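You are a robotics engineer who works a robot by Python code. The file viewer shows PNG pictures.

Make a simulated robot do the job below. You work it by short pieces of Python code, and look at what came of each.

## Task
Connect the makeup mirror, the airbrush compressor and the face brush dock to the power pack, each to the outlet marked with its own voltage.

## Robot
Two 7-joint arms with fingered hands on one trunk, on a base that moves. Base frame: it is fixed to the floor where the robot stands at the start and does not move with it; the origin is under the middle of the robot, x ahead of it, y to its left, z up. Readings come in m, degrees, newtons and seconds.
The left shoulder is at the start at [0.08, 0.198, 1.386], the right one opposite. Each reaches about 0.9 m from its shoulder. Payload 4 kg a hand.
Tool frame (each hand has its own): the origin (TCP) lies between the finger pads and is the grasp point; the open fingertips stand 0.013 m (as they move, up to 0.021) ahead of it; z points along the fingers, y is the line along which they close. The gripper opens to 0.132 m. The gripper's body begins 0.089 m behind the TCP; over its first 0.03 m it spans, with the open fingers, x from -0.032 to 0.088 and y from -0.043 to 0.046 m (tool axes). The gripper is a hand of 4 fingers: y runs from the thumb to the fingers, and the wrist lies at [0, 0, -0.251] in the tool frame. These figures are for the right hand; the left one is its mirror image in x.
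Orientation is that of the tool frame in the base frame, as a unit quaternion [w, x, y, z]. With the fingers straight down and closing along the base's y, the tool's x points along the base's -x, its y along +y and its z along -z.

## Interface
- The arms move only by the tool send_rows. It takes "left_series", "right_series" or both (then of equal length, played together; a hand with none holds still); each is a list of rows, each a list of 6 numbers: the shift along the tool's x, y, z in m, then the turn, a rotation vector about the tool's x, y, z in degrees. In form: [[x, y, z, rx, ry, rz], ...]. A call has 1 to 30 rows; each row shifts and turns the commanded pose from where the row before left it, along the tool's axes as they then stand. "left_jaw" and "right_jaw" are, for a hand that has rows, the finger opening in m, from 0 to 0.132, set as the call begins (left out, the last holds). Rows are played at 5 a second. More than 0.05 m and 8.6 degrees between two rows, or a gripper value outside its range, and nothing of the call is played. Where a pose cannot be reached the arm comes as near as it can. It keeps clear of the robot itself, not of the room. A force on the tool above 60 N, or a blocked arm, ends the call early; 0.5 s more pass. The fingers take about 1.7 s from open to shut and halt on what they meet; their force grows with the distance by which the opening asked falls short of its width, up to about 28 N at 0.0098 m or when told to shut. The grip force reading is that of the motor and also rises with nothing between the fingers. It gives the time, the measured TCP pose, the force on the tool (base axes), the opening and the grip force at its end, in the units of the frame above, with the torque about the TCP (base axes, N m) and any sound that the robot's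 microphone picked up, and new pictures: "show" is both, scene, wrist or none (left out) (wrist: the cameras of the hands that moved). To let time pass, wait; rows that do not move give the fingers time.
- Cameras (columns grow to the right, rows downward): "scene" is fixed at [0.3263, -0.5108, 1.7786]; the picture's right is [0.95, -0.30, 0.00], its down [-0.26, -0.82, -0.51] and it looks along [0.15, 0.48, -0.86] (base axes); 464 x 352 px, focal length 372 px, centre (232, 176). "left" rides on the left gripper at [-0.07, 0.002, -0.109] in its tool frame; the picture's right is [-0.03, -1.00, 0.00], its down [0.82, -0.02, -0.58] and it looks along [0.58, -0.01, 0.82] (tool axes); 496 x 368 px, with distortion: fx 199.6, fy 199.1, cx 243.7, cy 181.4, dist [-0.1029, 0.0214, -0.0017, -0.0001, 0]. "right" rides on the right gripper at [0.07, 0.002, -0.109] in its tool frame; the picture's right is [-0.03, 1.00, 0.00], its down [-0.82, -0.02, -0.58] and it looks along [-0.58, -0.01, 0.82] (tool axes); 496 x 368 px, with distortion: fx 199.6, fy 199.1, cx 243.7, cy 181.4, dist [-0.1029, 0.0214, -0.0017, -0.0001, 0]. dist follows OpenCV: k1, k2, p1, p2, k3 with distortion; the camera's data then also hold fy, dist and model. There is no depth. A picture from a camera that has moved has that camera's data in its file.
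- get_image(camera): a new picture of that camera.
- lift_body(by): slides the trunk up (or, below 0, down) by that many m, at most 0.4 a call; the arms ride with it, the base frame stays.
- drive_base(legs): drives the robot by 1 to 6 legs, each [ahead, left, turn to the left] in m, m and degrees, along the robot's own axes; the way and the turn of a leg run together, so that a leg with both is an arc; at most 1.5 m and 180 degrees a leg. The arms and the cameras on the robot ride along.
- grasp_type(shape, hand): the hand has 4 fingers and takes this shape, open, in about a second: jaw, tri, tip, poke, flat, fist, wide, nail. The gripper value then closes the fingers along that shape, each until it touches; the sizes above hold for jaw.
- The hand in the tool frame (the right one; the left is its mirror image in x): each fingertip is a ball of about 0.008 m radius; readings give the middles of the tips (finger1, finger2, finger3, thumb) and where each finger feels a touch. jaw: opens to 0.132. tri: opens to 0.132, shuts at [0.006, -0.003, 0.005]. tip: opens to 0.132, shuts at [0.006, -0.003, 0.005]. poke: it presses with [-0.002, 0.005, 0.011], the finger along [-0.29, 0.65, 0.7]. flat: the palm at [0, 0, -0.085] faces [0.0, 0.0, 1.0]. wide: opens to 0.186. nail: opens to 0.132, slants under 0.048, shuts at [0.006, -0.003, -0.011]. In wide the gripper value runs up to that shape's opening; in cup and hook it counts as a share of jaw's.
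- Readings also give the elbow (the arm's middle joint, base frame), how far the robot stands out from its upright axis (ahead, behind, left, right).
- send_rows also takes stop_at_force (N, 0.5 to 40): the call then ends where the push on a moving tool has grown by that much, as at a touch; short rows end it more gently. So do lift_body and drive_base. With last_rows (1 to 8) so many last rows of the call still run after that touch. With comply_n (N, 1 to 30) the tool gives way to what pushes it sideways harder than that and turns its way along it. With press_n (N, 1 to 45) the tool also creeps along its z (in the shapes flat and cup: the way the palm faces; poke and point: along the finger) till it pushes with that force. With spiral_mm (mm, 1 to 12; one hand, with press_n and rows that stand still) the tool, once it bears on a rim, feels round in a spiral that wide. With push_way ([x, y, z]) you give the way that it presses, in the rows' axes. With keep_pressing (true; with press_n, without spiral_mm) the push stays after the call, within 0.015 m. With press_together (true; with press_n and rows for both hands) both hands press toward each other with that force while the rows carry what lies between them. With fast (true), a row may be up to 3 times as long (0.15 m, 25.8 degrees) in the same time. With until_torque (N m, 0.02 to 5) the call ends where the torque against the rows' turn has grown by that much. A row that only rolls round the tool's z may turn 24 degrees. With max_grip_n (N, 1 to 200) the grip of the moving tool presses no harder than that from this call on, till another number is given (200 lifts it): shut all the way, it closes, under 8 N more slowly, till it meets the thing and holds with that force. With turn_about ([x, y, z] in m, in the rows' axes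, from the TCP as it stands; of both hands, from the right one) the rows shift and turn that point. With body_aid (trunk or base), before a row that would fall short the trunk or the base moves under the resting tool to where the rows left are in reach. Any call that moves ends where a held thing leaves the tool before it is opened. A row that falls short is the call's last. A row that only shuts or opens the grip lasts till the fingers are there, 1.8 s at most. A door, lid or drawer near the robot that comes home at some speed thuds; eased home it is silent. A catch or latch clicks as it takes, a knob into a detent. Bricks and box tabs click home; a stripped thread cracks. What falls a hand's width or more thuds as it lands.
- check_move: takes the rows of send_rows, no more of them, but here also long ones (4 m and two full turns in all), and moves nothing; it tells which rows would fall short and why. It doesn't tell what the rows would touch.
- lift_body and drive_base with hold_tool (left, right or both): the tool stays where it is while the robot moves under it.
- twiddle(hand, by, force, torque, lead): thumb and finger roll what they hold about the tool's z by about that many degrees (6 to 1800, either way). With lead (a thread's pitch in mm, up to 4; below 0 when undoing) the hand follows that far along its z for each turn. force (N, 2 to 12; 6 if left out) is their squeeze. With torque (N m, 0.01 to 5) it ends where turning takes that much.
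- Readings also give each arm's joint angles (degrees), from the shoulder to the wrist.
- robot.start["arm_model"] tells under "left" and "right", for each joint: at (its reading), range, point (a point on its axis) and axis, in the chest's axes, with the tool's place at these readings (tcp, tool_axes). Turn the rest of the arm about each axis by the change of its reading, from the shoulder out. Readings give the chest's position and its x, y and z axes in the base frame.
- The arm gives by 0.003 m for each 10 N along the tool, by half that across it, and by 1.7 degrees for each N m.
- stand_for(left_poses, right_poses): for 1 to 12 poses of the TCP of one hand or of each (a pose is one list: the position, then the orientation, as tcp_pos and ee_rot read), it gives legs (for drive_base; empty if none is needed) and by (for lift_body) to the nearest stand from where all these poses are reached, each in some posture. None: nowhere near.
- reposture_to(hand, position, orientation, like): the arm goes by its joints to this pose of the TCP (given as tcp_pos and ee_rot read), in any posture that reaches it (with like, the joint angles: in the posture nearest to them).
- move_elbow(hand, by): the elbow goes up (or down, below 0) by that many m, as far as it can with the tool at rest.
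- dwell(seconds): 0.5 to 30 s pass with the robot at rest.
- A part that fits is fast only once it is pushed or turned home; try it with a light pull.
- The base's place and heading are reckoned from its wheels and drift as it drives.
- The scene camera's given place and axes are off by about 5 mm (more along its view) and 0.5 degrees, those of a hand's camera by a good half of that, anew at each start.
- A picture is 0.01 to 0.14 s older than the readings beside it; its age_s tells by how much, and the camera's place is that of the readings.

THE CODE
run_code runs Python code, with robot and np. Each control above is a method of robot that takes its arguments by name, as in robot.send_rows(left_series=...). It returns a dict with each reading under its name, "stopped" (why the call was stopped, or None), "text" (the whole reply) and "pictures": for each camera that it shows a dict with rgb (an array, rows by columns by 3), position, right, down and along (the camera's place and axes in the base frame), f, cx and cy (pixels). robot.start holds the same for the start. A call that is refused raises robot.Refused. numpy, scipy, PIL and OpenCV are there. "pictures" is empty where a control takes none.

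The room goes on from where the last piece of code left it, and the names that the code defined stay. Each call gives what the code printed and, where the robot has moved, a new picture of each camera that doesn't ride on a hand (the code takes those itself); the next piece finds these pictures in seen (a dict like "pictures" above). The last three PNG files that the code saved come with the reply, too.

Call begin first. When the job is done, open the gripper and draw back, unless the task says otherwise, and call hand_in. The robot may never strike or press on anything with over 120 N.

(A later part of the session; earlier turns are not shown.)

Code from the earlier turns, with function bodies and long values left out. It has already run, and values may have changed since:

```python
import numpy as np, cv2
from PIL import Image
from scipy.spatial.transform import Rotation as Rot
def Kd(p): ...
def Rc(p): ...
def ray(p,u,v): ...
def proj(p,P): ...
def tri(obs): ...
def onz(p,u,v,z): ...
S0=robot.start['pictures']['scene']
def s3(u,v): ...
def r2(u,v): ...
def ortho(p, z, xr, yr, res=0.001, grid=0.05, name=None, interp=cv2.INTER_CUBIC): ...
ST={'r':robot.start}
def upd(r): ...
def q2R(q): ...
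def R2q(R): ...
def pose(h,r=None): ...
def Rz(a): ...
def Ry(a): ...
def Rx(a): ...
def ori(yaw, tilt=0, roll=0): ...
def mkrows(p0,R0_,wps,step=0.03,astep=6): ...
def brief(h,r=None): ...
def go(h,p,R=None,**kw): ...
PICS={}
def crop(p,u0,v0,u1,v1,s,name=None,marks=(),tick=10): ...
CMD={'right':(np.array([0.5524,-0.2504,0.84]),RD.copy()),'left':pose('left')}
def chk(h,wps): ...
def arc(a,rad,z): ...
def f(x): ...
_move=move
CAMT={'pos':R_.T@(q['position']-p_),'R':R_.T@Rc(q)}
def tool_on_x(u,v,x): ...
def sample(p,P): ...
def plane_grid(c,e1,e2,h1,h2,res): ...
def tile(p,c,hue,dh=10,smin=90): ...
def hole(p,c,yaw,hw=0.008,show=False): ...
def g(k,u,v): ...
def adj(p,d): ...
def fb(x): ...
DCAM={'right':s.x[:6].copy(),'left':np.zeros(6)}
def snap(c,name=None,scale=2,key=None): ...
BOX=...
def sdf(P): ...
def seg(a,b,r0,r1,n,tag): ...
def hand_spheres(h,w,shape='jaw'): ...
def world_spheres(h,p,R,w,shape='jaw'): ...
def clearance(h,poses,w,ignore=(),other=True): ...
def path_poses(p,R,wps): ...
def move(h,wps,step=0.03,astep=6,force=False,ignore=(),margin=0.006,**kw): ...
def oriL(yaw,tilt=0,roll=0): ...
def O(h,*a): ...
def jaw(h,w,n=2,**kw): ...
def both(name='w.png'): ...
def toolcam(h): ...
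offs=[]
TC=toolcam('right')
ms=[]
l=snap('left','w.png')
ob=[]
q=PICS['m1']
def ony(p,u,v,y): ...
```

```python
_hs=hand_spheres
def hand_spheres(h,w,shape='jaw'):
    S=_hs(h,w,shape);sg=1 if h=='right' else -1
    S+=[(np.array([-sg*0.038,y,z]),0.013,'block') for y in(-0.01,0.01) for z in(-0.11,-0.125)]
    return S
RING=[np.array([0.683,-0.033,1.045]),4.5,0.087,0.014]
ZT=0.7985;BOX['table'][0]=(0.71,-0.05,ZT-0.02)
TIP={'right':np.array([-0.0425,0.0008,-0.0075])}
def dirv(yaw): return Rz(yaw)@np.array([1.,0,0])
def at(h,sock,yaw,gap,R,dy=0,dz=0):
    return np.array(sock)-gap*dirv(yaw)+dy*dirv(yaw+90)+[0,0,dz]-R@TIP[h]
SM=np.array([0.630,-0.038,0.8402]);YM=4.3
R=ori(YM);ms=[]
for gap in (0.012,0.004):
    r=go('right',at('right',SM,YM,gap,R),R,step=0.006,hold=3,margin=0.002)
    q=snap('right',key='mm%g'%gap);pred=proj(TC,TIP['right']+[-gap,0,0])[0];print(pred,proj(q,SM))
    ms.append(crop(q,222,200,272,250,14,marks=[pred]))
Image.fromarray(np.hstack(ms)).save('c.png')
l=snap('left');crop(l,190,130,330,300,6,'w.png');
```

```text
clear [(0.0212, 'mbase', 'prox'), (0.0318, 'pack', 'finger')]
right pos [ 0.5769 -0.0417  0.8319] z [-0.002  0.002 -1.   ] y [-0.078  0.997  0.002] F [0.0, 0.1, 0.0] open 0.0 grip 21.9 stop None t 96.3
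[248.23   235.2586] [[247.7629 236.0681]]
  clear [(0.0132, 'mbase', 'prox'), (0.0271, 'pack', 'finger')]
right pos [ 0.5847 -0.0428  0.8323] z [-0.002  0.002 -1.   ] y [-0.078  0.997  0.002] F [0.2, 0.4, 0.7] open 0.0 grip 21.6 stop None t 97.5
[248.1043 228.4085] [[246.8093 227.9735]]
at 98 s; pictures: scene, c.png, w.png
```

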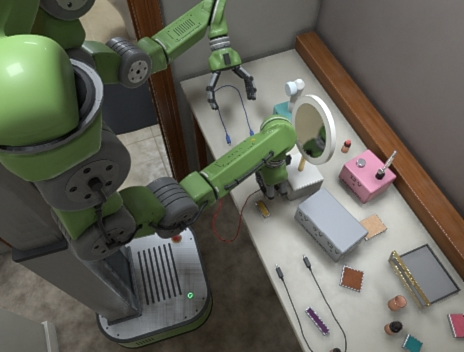

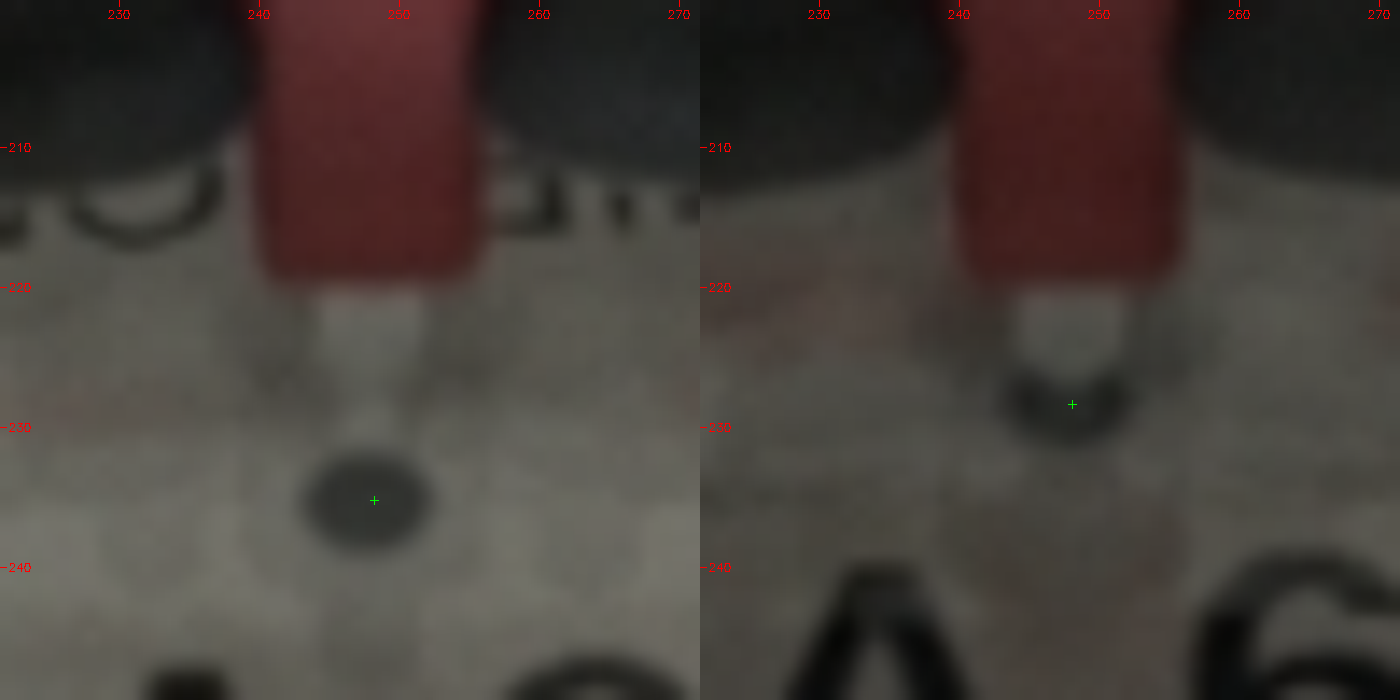

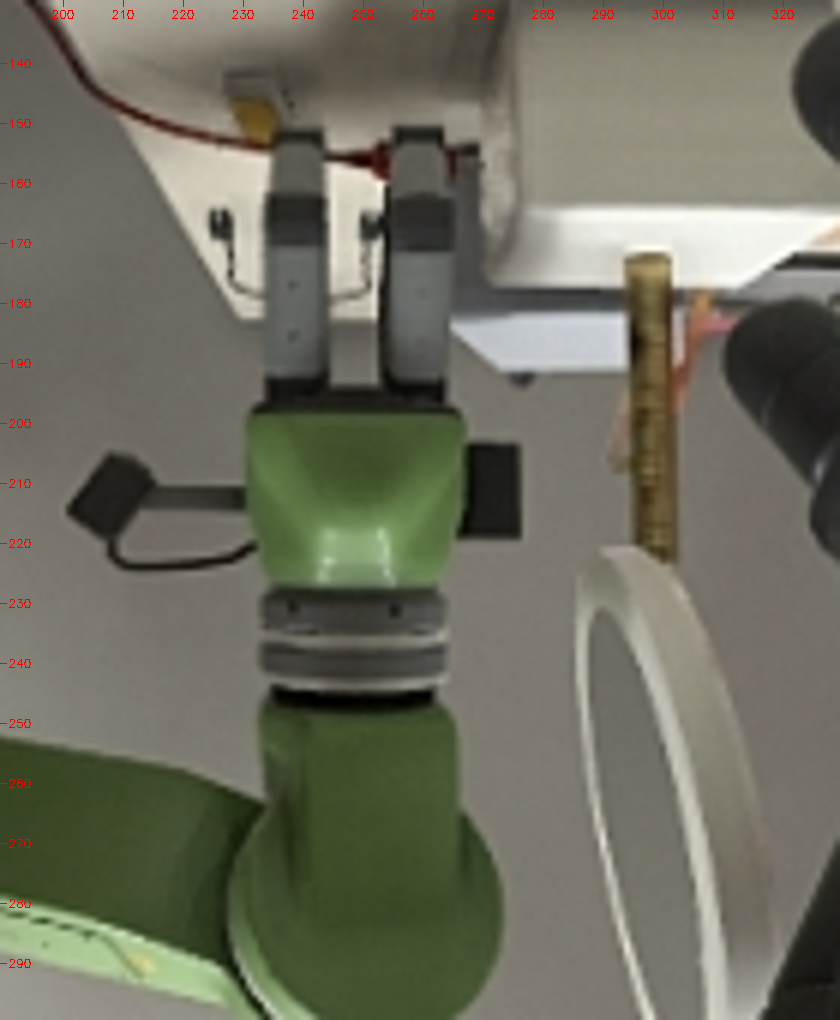

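```python
q,l=both()
s=snap('scene');crop(s,190,130,330,290,6,'c.png');
```

```text
at 98 s; pictures: w.png, c.png
```

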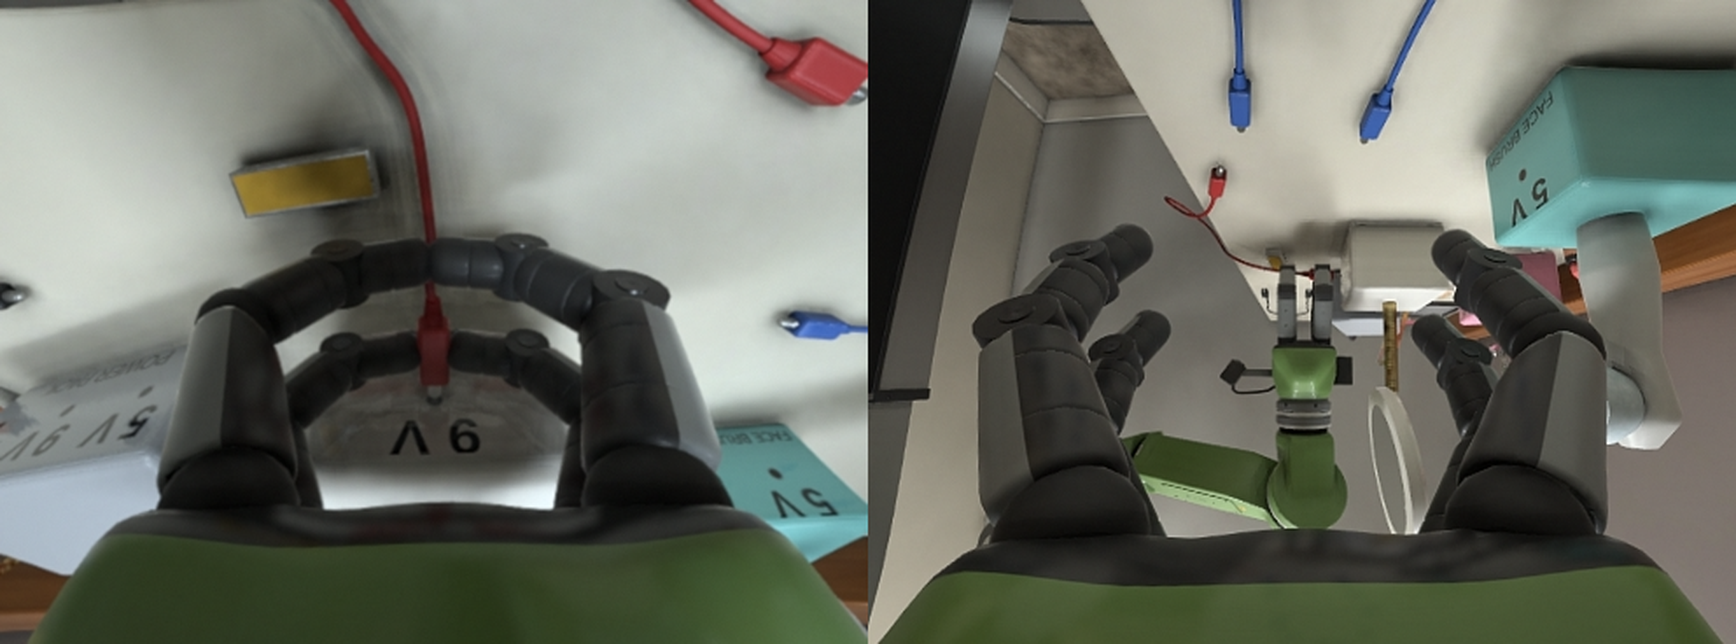

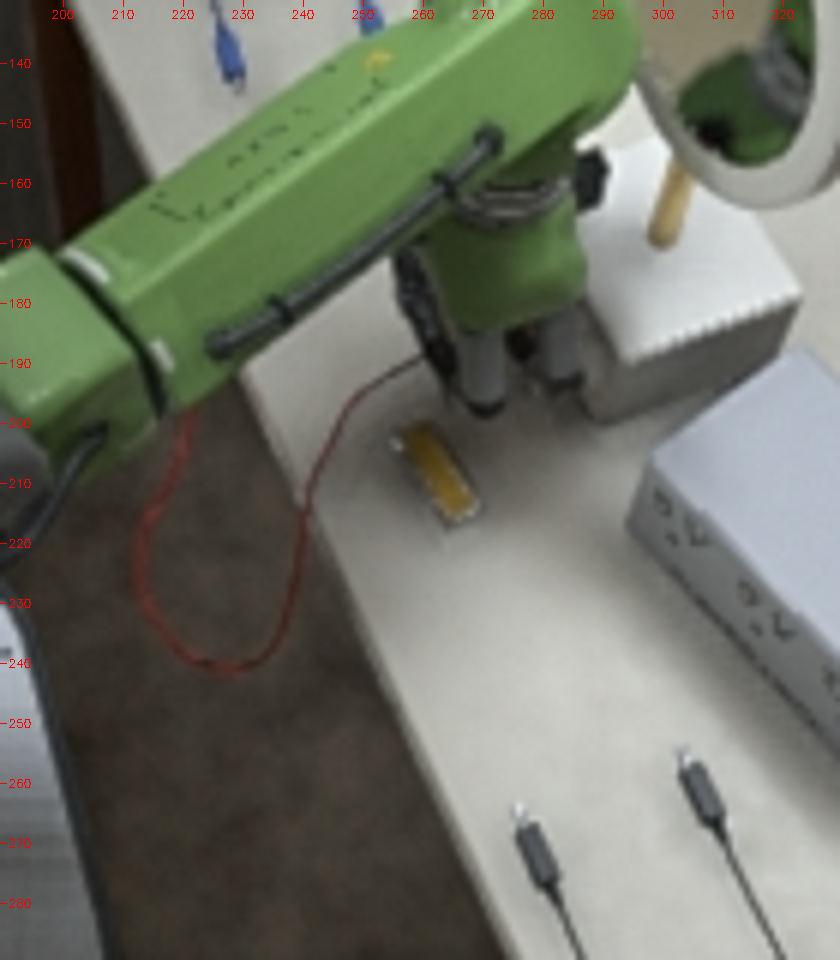

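```python
def push(h,yaw,d,F,step=0.001,ign=('mbase',),**kw):
    p0=CMD[h][0].copy();Rk=CMD[h][1]
    r=go(h,p0+d*dirv(yaw),step=step,stop_at_force=F,ignore=ign,margin=-0.004,quiet=True,**kw)
    CMD[h]=(CMD[h][0],Rk)
    t=r['text'];print('went',(pose(h)[0]-p0)@Rz(yaw),'F',np.array(r[h+'_wrist_force'])@Rz(yaw),r['stopped'],[l for l in t.split('\n') if 'sound' in l or 'click' in l or 'heard' in l])
    return r
def feel(h,yaw,t=0.6):
    r=upd(robot.dwell(seconds=t));F=np.array(r[h+'_mean force'] if h+'_mean force' in r else r[h+'_wrist_force'])@Rz(yaw);print('mean F',F.round(2),'M',r[h+'_moment'],'pos',r[h+'_tcp_pos']);return F
r=push('right',YM,0.015,4)
feel('right',YM)
q=snap('right');crop(q,200,180,300,280,9,'c.png');print(r['text'][-300:])
```

```text
went [ 0.0072 -0.0011 -0.0012] F [-1.8572  0.6411 -0.6   ] stopped in row 10 (right hand): the force on the tool changed by as much as was asked; the commanded pose now lies on the row's line, as far along as the tool got []
mean F [-2.5   0.31 -0.9 ] M [-0.03, 0.0, 0.02] pos [0.591, -0.0428, 0.8315]
t position: [0.1332, 0.0005, 1.3851]
chest axes: [[1.0, -0.0034, -0.0015], [0.0034, 1.0, -0.0008], [0.0015, 0.0008, 1.0]]
stops so far: 2
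stopped in row 10 (right hand): the force on the tool changed by as much as was asked; the commanded pose now lies on the row's line, as far along as the tool got
at 101 s; pictures: scene, c.png
```

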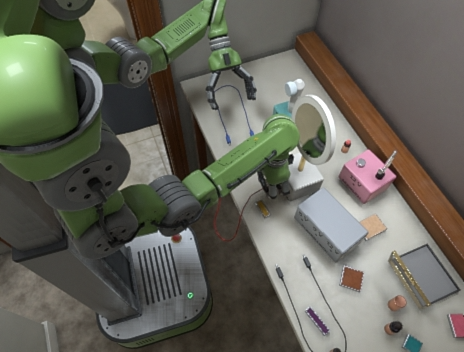

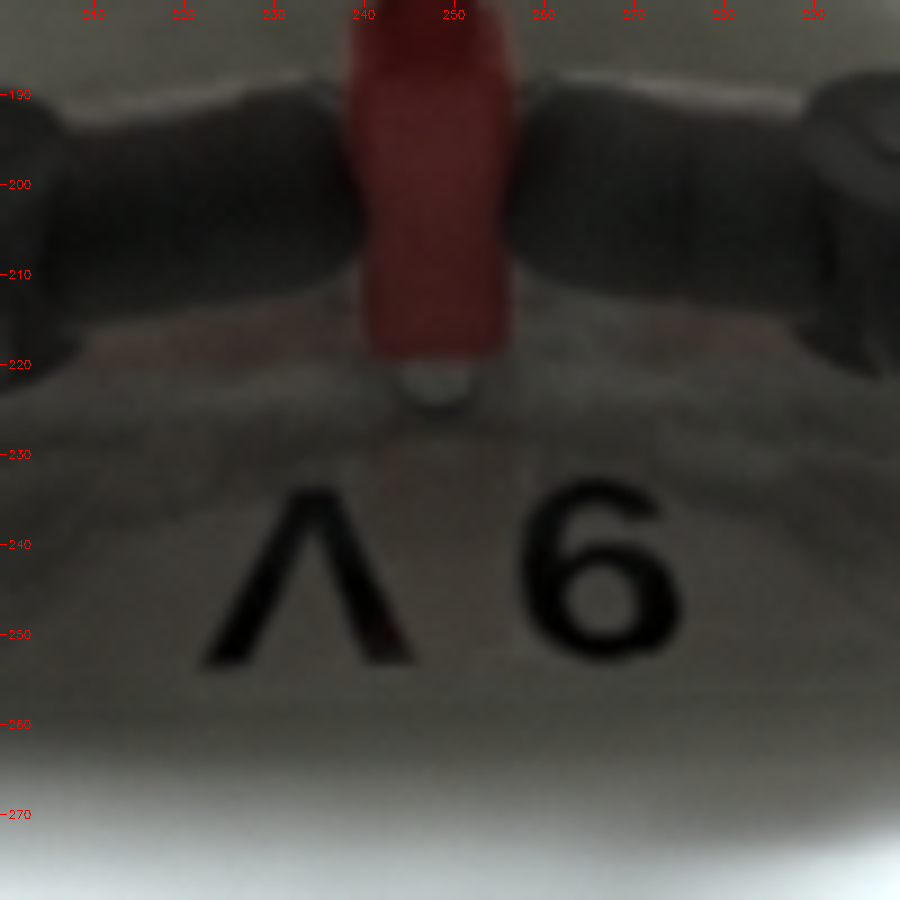

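```python
def shift(a,b,box):
    u0,v0,u1,v1=box;s=4
    A=cv2.resize(a['rgb'].mean(2).astype(np.float32),None,fx=s,fy=s,interpolation=cv2.INTER_CUBIC);B=cv2.resize(b['rgb'].mean(2).astype(np.float32),None,fx=s,fy=s,interpolation=cv2.INTER_CUBIC)
    m=14;T_=A[v0*s:v1*s,u0*s:u1*s];W=B[(v0-m)*s:(v1+m)*s,(u0-m)*s:(u1+m)*s]
    c=cv2.matchTemplate(W,T_,cv2.TM_CCOEFF_NORMED);_,mx,_,loc=cv2.minMaxLoc(c)
    return (loc[0]/s-m,loc[1]/s-m,round(mx,2))
q0=q;l0=snap('left');s0=snap('scene')
print('since before',shift(l,l0,(288,166,330,200)),shift(S0,s0,(300,165,328,200)))
for i in range(2):
    r=go('right',CMD['right'][0]+0.002*dirv(YM),step=0.001,ignore=('mbase',),margin=-0.004,quiet=True,hold=2)
    feel('right',YM);q=snap('right');l1=snap('left');s1=snap('scene')
    print('label',shift(q0,q,(220,230,278,256)),'stem',shift(l0,l1,(288,166,330,200)),'scene',shift(S0,s1,(300,165,328,200)),r['text'][r['text'].find('stops so far'):])
crop(q,200,180,300,280,9,'c.png');
```

```text
since before (0.0, 0.0, 1.0) (0.25, 0.25, 0.92)
mean F [-4.19  1.92 -0.94] M [0.0, 0.01, 0.08] pos [0.5914, -0.0431, 0.8314]
label (0.25, -0.25, 0.99) stem (0.0, 0.0, 1.0) scene (0.25, 0.25, 0.92) stops so far: 2
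mean F [-6.33  0.64  0.22] M [0.01, -0.06, 0.05] pos [0.592, -0.0426, 0.8316]
label (0.25, -0.5, 0.97) stem (0.0, 0.0, 1.0) scene (0.25, 0.25, 0.92) stops so far: 2
at 104 s; pictures: scene, c.png
```

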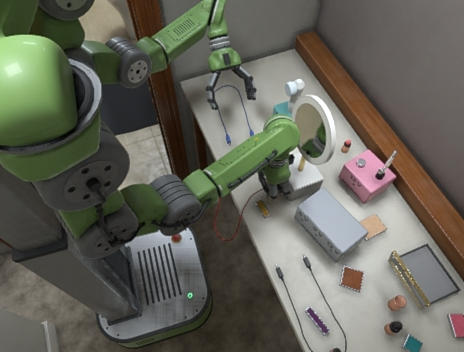

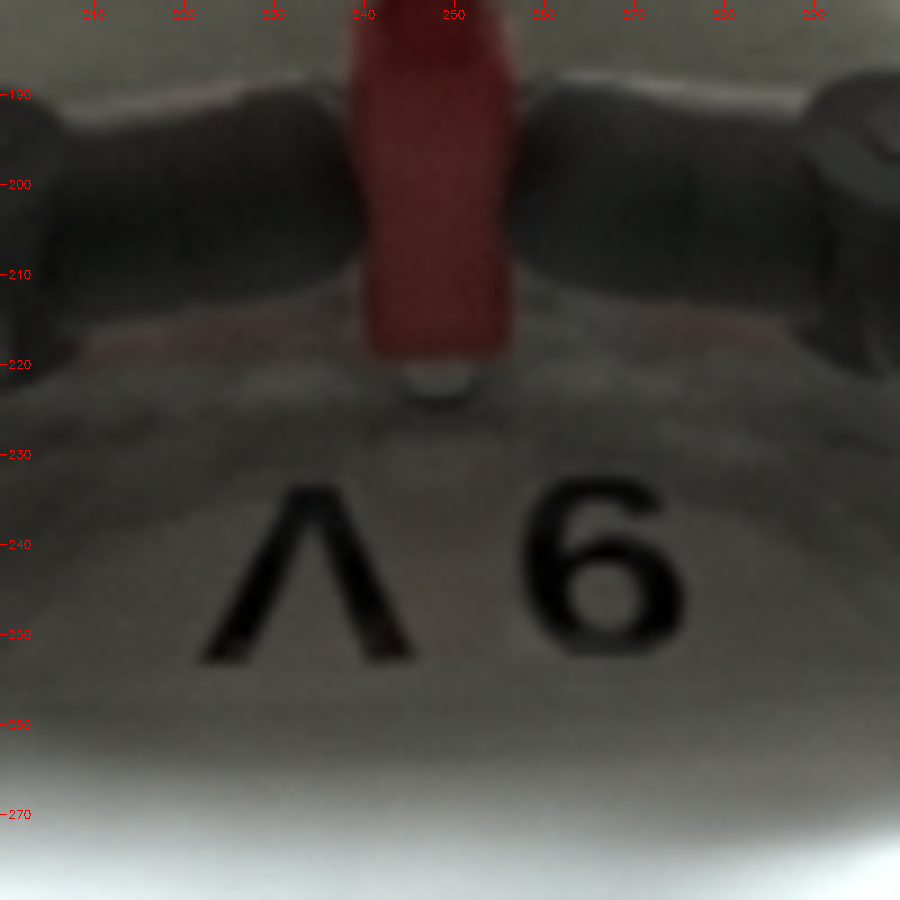

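```python
for i in range(5):
    r=go('right',CMD['right'][0]+0.002*dirv(YM),step=0.001,ignore=('mbase',),margin=-0.02,quiet=True,hold=2)
    F=feel('right',YM);q=snap('right');l1=snap('left')
    st=shift(l0,l1,(288,166,330,200))
    print('label',shift(q0,q,(220,230,278,256)),'plug',shift(q0,q,(238,205,258,221)),'stem',st,r['text'][r['text'].find('stops so far'):])
    if abs(st[0])>=0.5 or F[0]<-14:break
crop(q,200,180,300,280,9,'c.png');crop(l1,190,130,330,300,6,'w.png');
```

```text
mean F [-9.59  0.6  -0.59] M [-0.02, -0.1, 0.05] pos [0.595, -0.0433, 0.8306]
label (0.0, -1.75, 0.94) plug (0.25, 0.25, 0.9) stem (0.25, 0.0, 0.99) stops so far: 2
!! off by [-0.0038 -0.001  -0.0009] 0.26275266864013985
clock: 106.3
left_tcp_pos: [0.5568, 0.2186, 0.9333]
left_ee_rot: [0.265, 0.666, -0.641, 0.274]
left_wrist_force: [-0.3, 0.1, 0.1]
left_mean force: [-0.35, 0.09, 0.17]
left_moment: [-0.01, 0.05, -0.03]
left_opening: 0.1005
left_grip_force: 0.1
left_shape: jaw
left_fingertips: [[-0.0183, 0.0579, 0.006], [0.0178, 0.0581, 0.0056], [0.0185, -0.0591, 0.0061], [-0.018, -0.0581, 0.0058]]
left_joint angles: [30.6, -19.6, 63.7, 48.7, 163.3, 145.9, -77.4]
left_elbow: [0.2868, 0.2398, 1.1313]
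right_tcp_pos: [0.5952, -0.0432, 0.8306]
right_ee_rot: [-0.002, -0.037, 0.999, 0.001]
right_wrist_force: [-11.3, -
mean F [-10.87  -0.37   0.45] M [0.01, -0.09, 0.02] pos [0.5952, -0.0432, 0.8306]
label (0.0, -1.75, 0.93) plug (0.25, 0.0, 0.91) stem (0.25, 0.0, 0.99) stops so far: 2
mean F [-9.05  1.41 -0.8 ] M [-0.02, -0.06, 0.06] pos [0.5988, -0.0429, 0.8311]
label (0.25, -6.5, 0.82) plug (0.5, -0.5, 0.65) stem (0.0, 0.0, 0.99) stops so far: 2
!! off by [-0.0041 -0.0009 -0.0004] 0.2625100428456672
clock: 109.3
left_tcp_pos: [0.5564, 0.2191, 0.9324]
left_ee_rot: [0.265, 0.666, -0.641, 0.274]
left_wrist_force: [-0.2, 0.0, -0.7]
left_mean force: [-0.04, 0.22, -0.06]
left_moment: [0.01, 0.0, -0.01]
left_opening: 0.1005
left_grip_force: 0.1
left_shape: jaw
left_fingertips: [[-0.0183, 0.0579, 0.006], [0.0178, 0.0581, 0.0056], [0.0185, -0.0591, 0.0061], [-0.018, -0.0581, 0.0058]]
left_joint angles: [30.6, -19.6, 63.7, 48.7, 163.3, 145.9, -77.4]
left_elbow: [0.2868, 0.2398, 1.1313]
right_tcp_pos: [0.5989, -0.0428, 0.8311]
right_ee_rot: [-0.002, -0.038, 0.999, 0.001]
right_wrist_force: [-11.9, -
mean F [-12.14   0.16  -0.56] M [0.01, -0.1, 0.04] pos [0.5989, -0.0428, 0.8311]
label (0.25, -6.5, 0.81) plug (0.5, -0.5, 0.62) stem (0.25, 0.0, 0.99) stops so far: 2
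mean F [-11.59   0.47   0.78] M [-0.03, -0.07, 0.05] pos [0.6018, -0.0419, 0.8316]
label (0.25, -7.5, 0.85) plug (0.5, 0.0, 0.71) stem (1.5, -0.25, 0.98) stops so far: 2
at 111 s; pictures: scene, c.png, w.png
```

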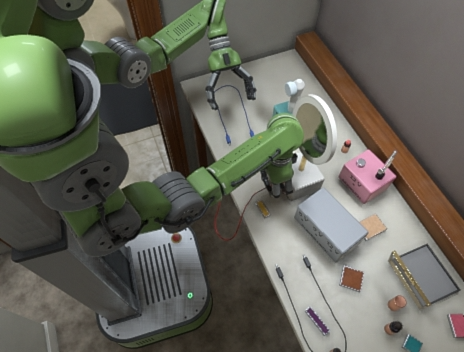

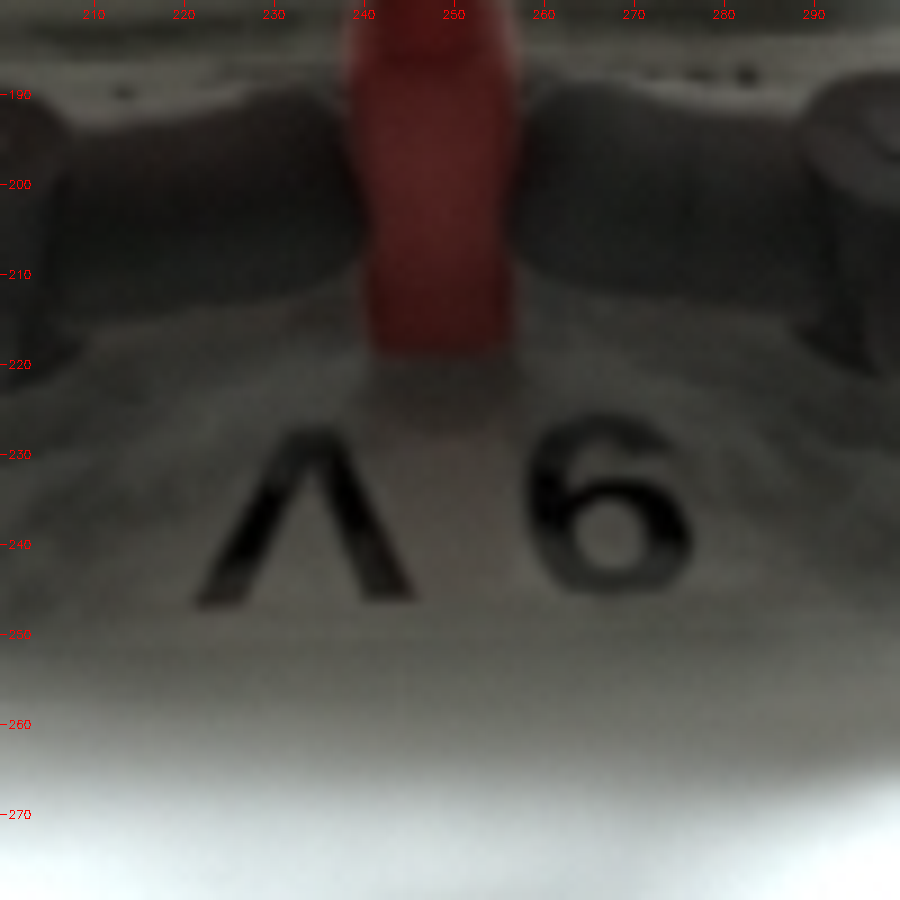

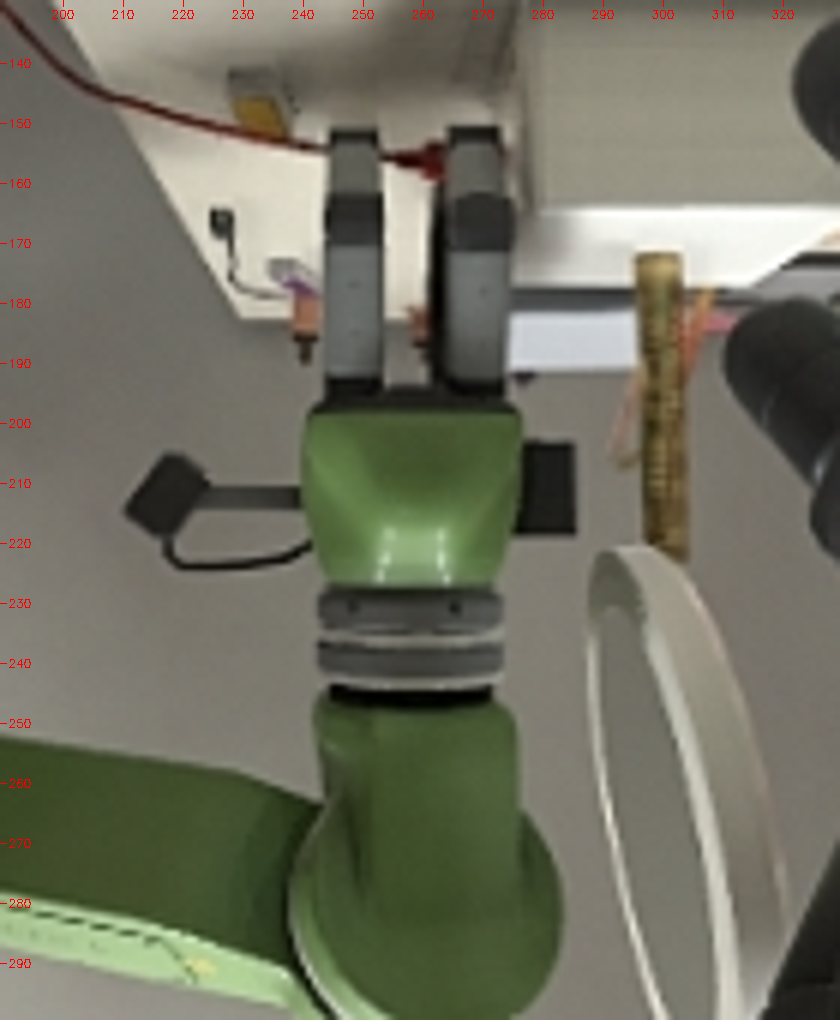

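```python
_m0=_move
def _move(h,wps,step=0.03,astep=6,jaw=None,quiet=False,hold=0,**kw):
    p,R=CMD[h];rows=mkrows(p,R,wps,step,astep)+[[0.]*6]*hold
    for i in range(0,len(rows),30):
        a={h+'_series':rows[i:i+30]}
        if jaw is not None:a[h+'_jaw']=jaw
        r=upd(robot.send_rows(**a,**kw))
        if r['stopped']:break
    Rl=R
    for w in wps:
        if w[1] is not None: Rl=w[1]
    pm,Rm=pose(h)
    if r['stopped'] or 'press_n' in kw or 'comply_n' in kw: CMD[h]=(pm,Rm)
    else:
        CMD[h]=(np.array(wps[-1][0],float),Rl)
        e=np.linalg.norm(pm-CMD[h][0]);ea=np.degrees(Rot.from_matrix(Rm.T@Rl).magnitude())
        if e>0.005 or ea>1.5: print('!! off by',pm-CMD[h][0],round(ea,1))
    if not quiet: brief(h)
    return r
def relax(h,yaw,ign):
    for i in range(6):
        F=feel(h,yaw,0.5)
        if F[0]>-1.5:break
        go(h,CMD[h][0]-min(0.003,-F[0]*0.0004)*dirv(yaw),step=0.001,ignore=ign,margin=-0.03,quiet=True,hold=1)
relax('right',YM,('mbase',))
r=jaw('right',0.03,5)
q=snap('right');a=crop(q,200,160,300,260,7)
r=go('right',CMD['right'][0]-0.006*dirv(YM)+[0,0,0.025],step=0.006,ignore=('mbase',),margin=-0.02,hold=2)
q=snap('right');l=snap('left')
Image.fromarray(np.hstack([a,crop(l,240,130,290,180,14)])).save('c.png');
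Image.fromarray(q['rgb']).resize((992,736),Image.LANCZOS).save('w.png')
```

```text
mean F [-11.13   1.     0.46] M [-0.01, -0.14, 0.1] pos [0.6018, -0.0419, 0.8316]
mean F [-5.86 -0.45  0.2 ] M [0.02, -0.03, 0.02] pos [0.6017, -0.0417, 0.8316]
mean F [-1.23 -1.85 -1.44] M [0.01, 0.05, -0.05] pos [0.6015, -0.0414, 0.8319]
right pos [ 0.5989 -0.0418  0.8355] z [-0.     0.002 -1.   ] y [-0.076  0.997  0.002] F [-0.1, -2.1, 1.4] open 0.0018 grip 0.0 stop stopped in row 1 (right hand): the force on the tool passed its limit at 92 N (the readings are from after the stop); the commanded pose is now the measured one t 115.6
  clear [(0.0014, 'mbase', 'prox'), (0.0138, 'ring', 'wrist')]
right pos [ 0.5929 -0.0443  0.8588] z [-0.002  0.002 -1.   ] y [-0.076  0.997  0.002] F [-0.2, 0.4, 0.5] open 0.0003 grip 0.1 stop None t 117.3
at 117 s; hardest force stop 92 N; pictures: scene, c.png, w.png
```

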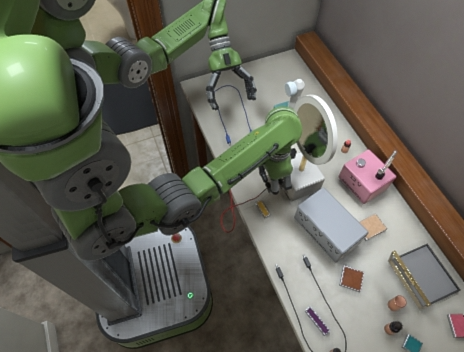

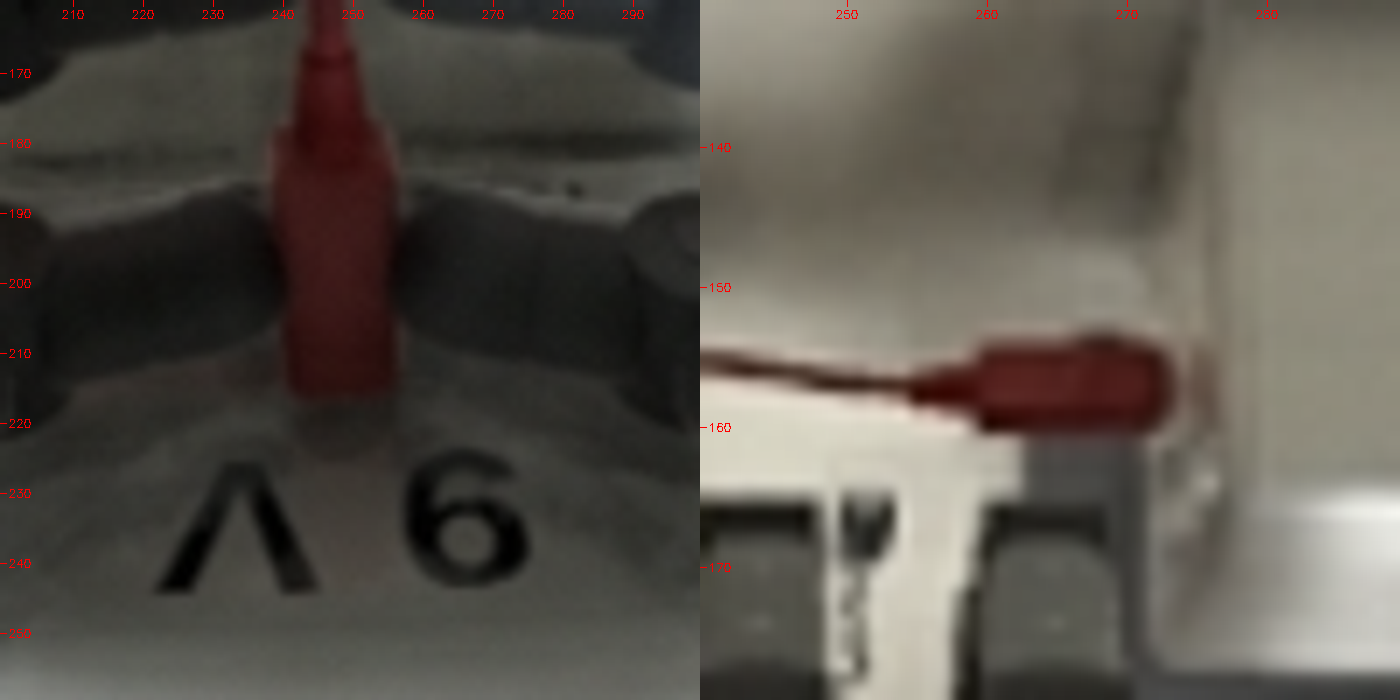

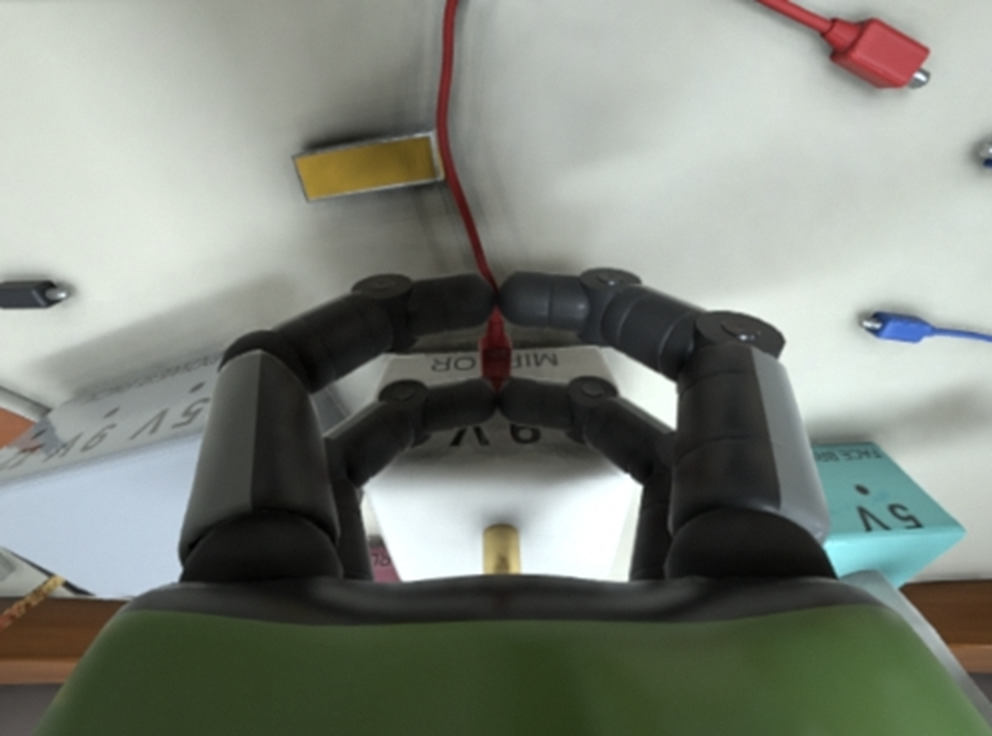

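```python
BOX['mbase'][0]=(0.6835,-0.033,0.837);RING[0]=np.array([0.6855,-0.033,1.045])
r=go('right',CMD['right'][0]+[-0.03,0,0.03],step=0.01,ignore=('mbase',),margin=0)
r=jaw('right',0.035,4)
r=move('right',[((0.54,-0.02,0.90),ori(40)),((0.52,0.04,0.86),ori(70))],hold=2)
q,l=both();PICS['r2a']=q
ortho(q,ZT+0.0055,(0.44,0.58),(0.0,0.16),0.0002,grid=0.01,name='o.png');
uv=proj(q,SM)[0];print(uv)
```

```text
clear [(0.0163, 'mbase', 'prox'), (0.0262, 'pack', 'finger')]
right pos [ 0.5626 -0.0436  0.8899] z [-0.     0.002 -1.   ] y [-0.076  0.997  0.002] F [0.1, 0.8, -0.4] open 0.0004 grip 0.1 stop None t 118.8
right pos [ 0.5629 -0.0436  0.8896] z [-0.002  0.002 -1.   ] y [-0.076  0.997  0.002] F [0.1, 0.1, -0.2] open 0.0332 grip 0.1 stop None t 120.5
  clear [(0.0292, 'mbase', 'finger'), (0.0531, 'pack', 'finger')]
right pos [0.5204 0.039  0.8618] z [-0.008 -0.003 -1.   ] y [-0.943  0.332  0.006] F [-0.4, 0.2, 0.2] open 0.0333 grip 0.1 stop None t 123.2
[ 59.7029 113.3875]
at 123 s; pictures: scene, w.png, o.png
```

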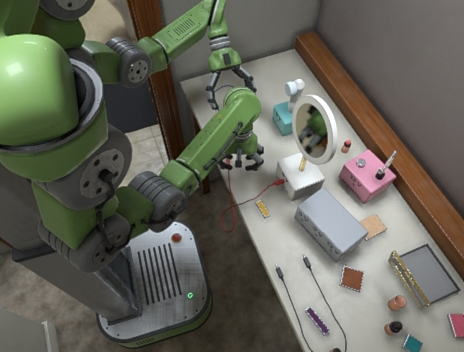

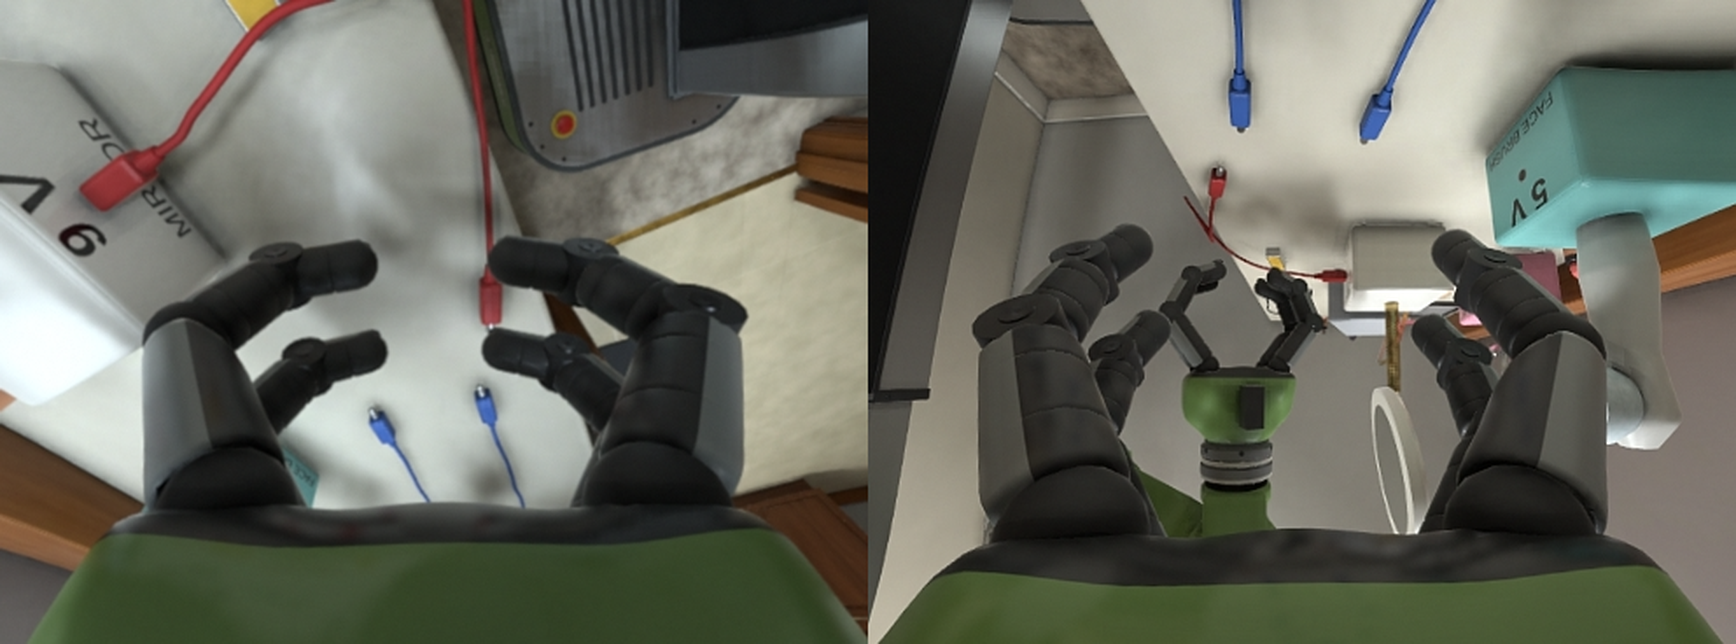

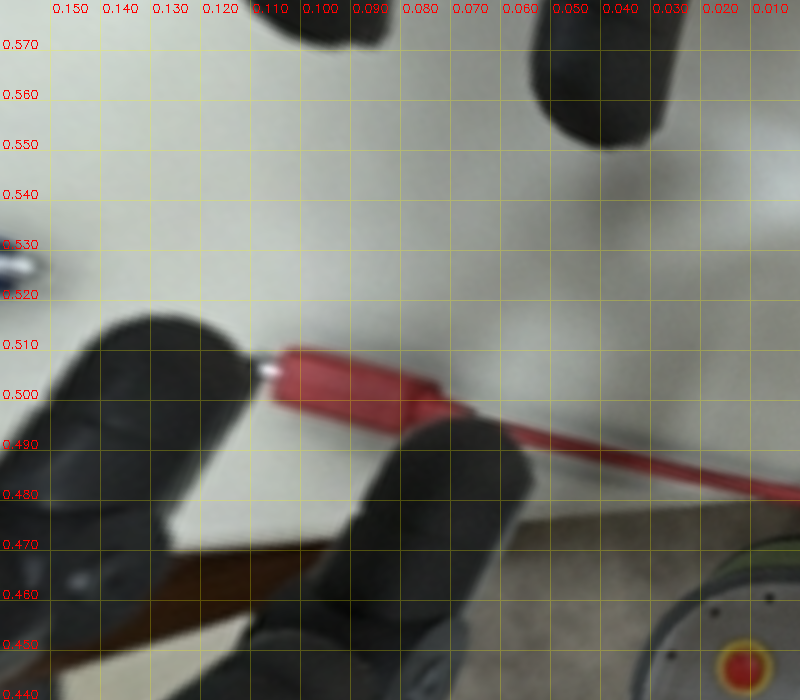

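```python
def over(h,c,yaw,z,back=0.020): return np.array([c[0],c[1],z])-back*dirv(yaw)
def plugview(h,name='c.png'):
    q=snap(h);T_=toolcam(h);sg=1 if h=='right' else -1
    p,R=pose(h);zt=(p[2]-(ZT+0.0113))   # top face of a lying plug, in tool z
    G=plane_grid([-sg*0.01,0,zt],[-sg,0,0],[0,sg,0],0.045,0.03,0.0001)
    q2=dict(T_);q2['rgb']=q['rgb'];im=sample(q2,G)
    for x in np.arange(-0.03,0.0551,0.005):
        rr=int(round((0.055-x)/0.0001));cv2.line(im,(0,rr),(12,rr),(255,255,0),1);cv2.putText(im,'%d'%round(x*1000),(14,rr+4),0,0.4,(255,255,0),1)
    for y in np.arange(-0.03,0.0301,0.005):
        cc=int(round((0.03-y)/0.0001));cv2.line(im,(cc,0),(cc,12),(255,255,0),1);cv2.putText(im,'%d'%round(y*1000),(cc-8,26),0,0.4,(255,255,0),1)
    for rr in range(0,im.shape[0],10): im[rr:rr+3,300]=(0,255,0)
    if name: Image.fromarray(im).save(name)
    return q,im
jaw('right',0.024,3)
r=go('right',over('right',(0.502,0.0875),75,0.83),ori(75),step=0.015)
r=go('right',over('right',(0.502,0.0875),75,0.812),step=0.008,hold=2)
q,_=plugview('right')
```

```text
right pos [0.5205 0.0387 0.862 ] z [-0.007 -0.    -1.   ] y [-0.942  0.334  0.007] F [0.1, 0.7, -0.1] open 0.0228 grip 0.0 stop None t 124.8
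  clear [(0.0345, 'table', 'finger'), (0.0412, 'mbase', 'finger')]
right pos [0.4968 0.0661 0.8332] z [-0.006 -0.005 -1.   ] y [-0.967  0.254  0.005] F [-0.5, 0.3, -0.5] open 0.023 grip 0.1 stop None t 126.0
  clear [(0.0165, 'table', 'finger'), (0.0639, 'mbase', 'finger')]
right pos [0.4973 0.0658 0.8148] z [-0.008 -0.003 -1.   ] y [-0.967  0.255  0.006] F [-0.9, -0.2, 0.5] open 0.023 grip 0.1 stop None t 127.1
at 127 s; pictures: scene, c.png
```

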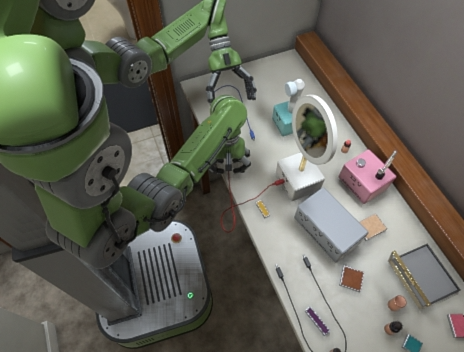

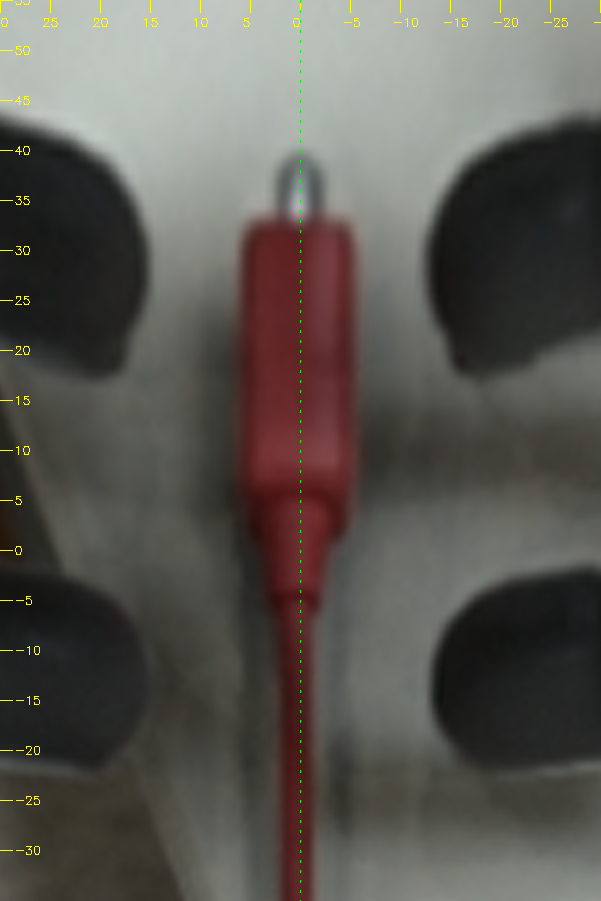

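```python
def info(h):
    r=ST['r'];print(' tips',r[h+'_fingertips'],'touch',r.get(h+'_touch'))
def down_grip(h,g=10):
    Rk=CMD[h][1];p=CMD[h][0].copy()
    r=go(h,(p[0],p[1],0.788),step=0.002,ignore=('table',),stop_at_force=3,margin=0)
    z=pose(h)[0][2]
    if not r['stopped'] or z>0.8005: raise RuntimeError('unexpected touch height %.4f'%z)
    r=jaw(h,0.0,6,press_n=2,max_grip_n=g);info(h)
    CMD[h]=(np.array([p[0],p[1],pose(h)[0][2]]),Rk)
    return r
r=down_grip('right')
q,a=plugview('right',None)
r=go('right',CMD['right'][0]+[0.003,0,0.025],step=0.008,ignore=('table',),margin=0,hold=2)
q=snap('right');crop(q,180,110,320,240,7,'c2.png');Image.fromarray(a).save('c.png')
```

```text
clear [(0.0015, 'table', 'prox'), (0.0639, 'mbase', 'finger')]
right pos [0.4968 0.0668 0.7966] z [-0.006 -0.002 -1.   ] y [-0.968  0.251  0.005] F [0.3, 1.0, 0.3] open 0.0234 grip 0.1 stop stopped in row 11 (right hand): the force on the tool changed by as much as was asked; the commanded pose now lies on the row's line, as far along as the tool got t 129.9
right pos [0.4969 0.067  0.7962] z [-0.006 -0.002 -1.   ] y [-0.968  0.251  0.005] F [-0.5, 0.0, 0.8] open 0.0025 grip 10.6 stop None t 132.1
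 tips [[0.0182, 0.0053, -0.0118], [-0.0185, 0.0114, -0.0109], [-0.0176, -0.0126, -0.0115], [0.0188, -0.0083, -0.0107]] touch [[0.0185, 0.0052, -0.0025], [-0.0196, 0.0052, -0.0103], [-0.0162, -0.007, -0.0101], [0.0197, -0.0085, -0.0035]]
  clear [(0.018, 'table', 'prox'), (0.061, 'mbase', 'finger')]
right pos [0.4998 0.0677 0.8222] z [-0.006 -0.002 -1.   ] y [-0.968  0.251  0.005] F [0.3, -0.4, -0.7] open 0.0025 grip 10.2 stop None t 133.4
at 133 s; pictures: scene, c2.png, c.png
```

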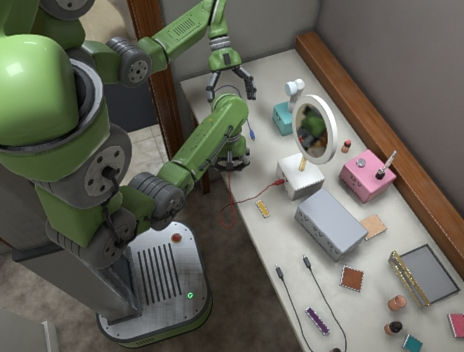

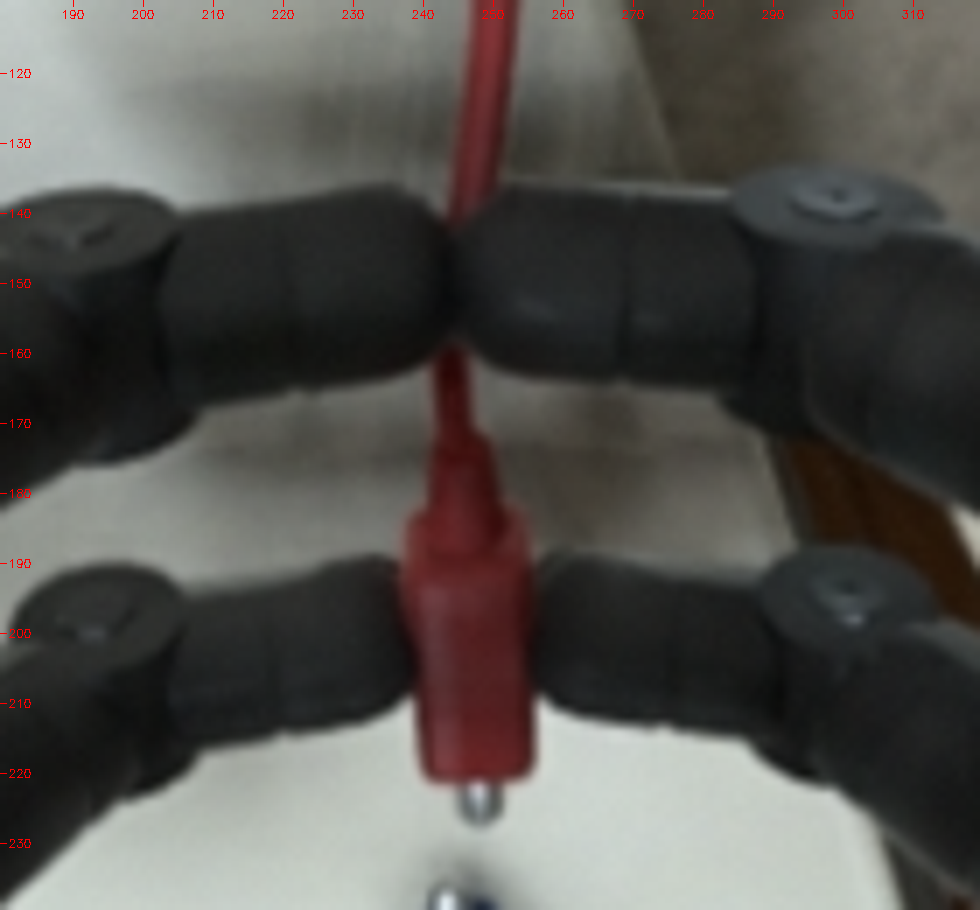

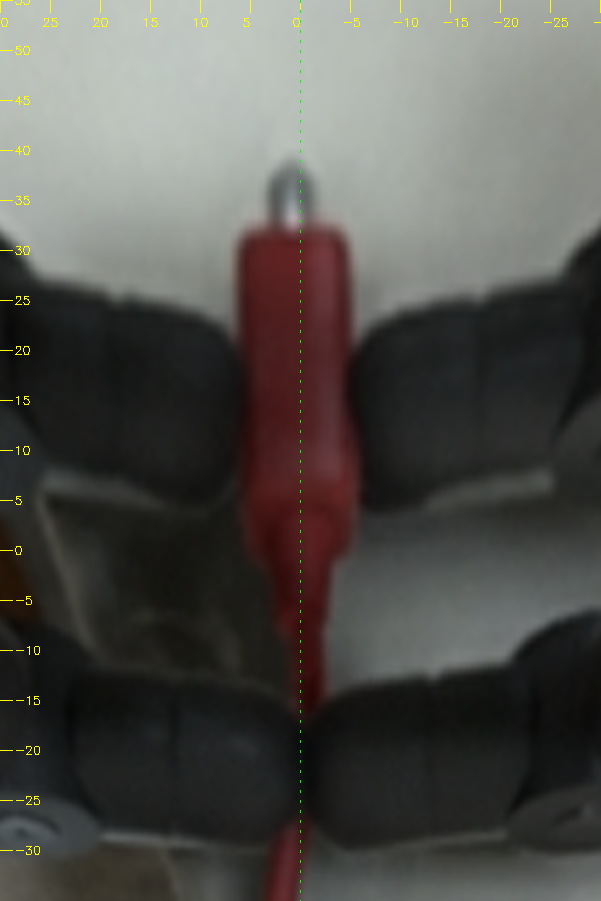

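```python
r=jaw('right',0.0,3,max_grip_n=14);info('right')
r=move('right',[((0.51,0.03,0.90),ori(70)),((0.52,-0.10,0.92),ori(45)),((0.55,-0.2,0.90),ori(19.5))],step=0.015,astep=4,hold=2)
q,l=both();PICS['p1']=q
```

```text
right pos [0.4998 0.0678 0.8222] z [-0.006 -0.002 -1.   ] y [-0.968  0.251  0.005] F [-0.5, 0.5, 0.2] open 0.0024 grip 13.6 stop None t 134.1
 tips [[0.0182, 0.0053, -0.0118], [-0.0179, 0.0111, -0.0125], [-0.0176, -0.0126, -0.0115], [0.0188, -0.0083, -0.0107]] touch [None, [-0.0204, 0.0055, -0.0093], [-0.0164, -0.0067, -0.0093], None]
  clear [(0.0345, 'table', 'finger'), (0.0516, 'mbase', 'finger')]
right pos [ 0.5509 -0.2024  0.9012] z [-0.009 -0.006 -1.   ] y [-0.335  0.942 -0.002] F [0.3, 0.6, -0.3] open 0.0023 grip 13.6 stop None t 139.4
at 139 s; pictures: scene, w.png
```

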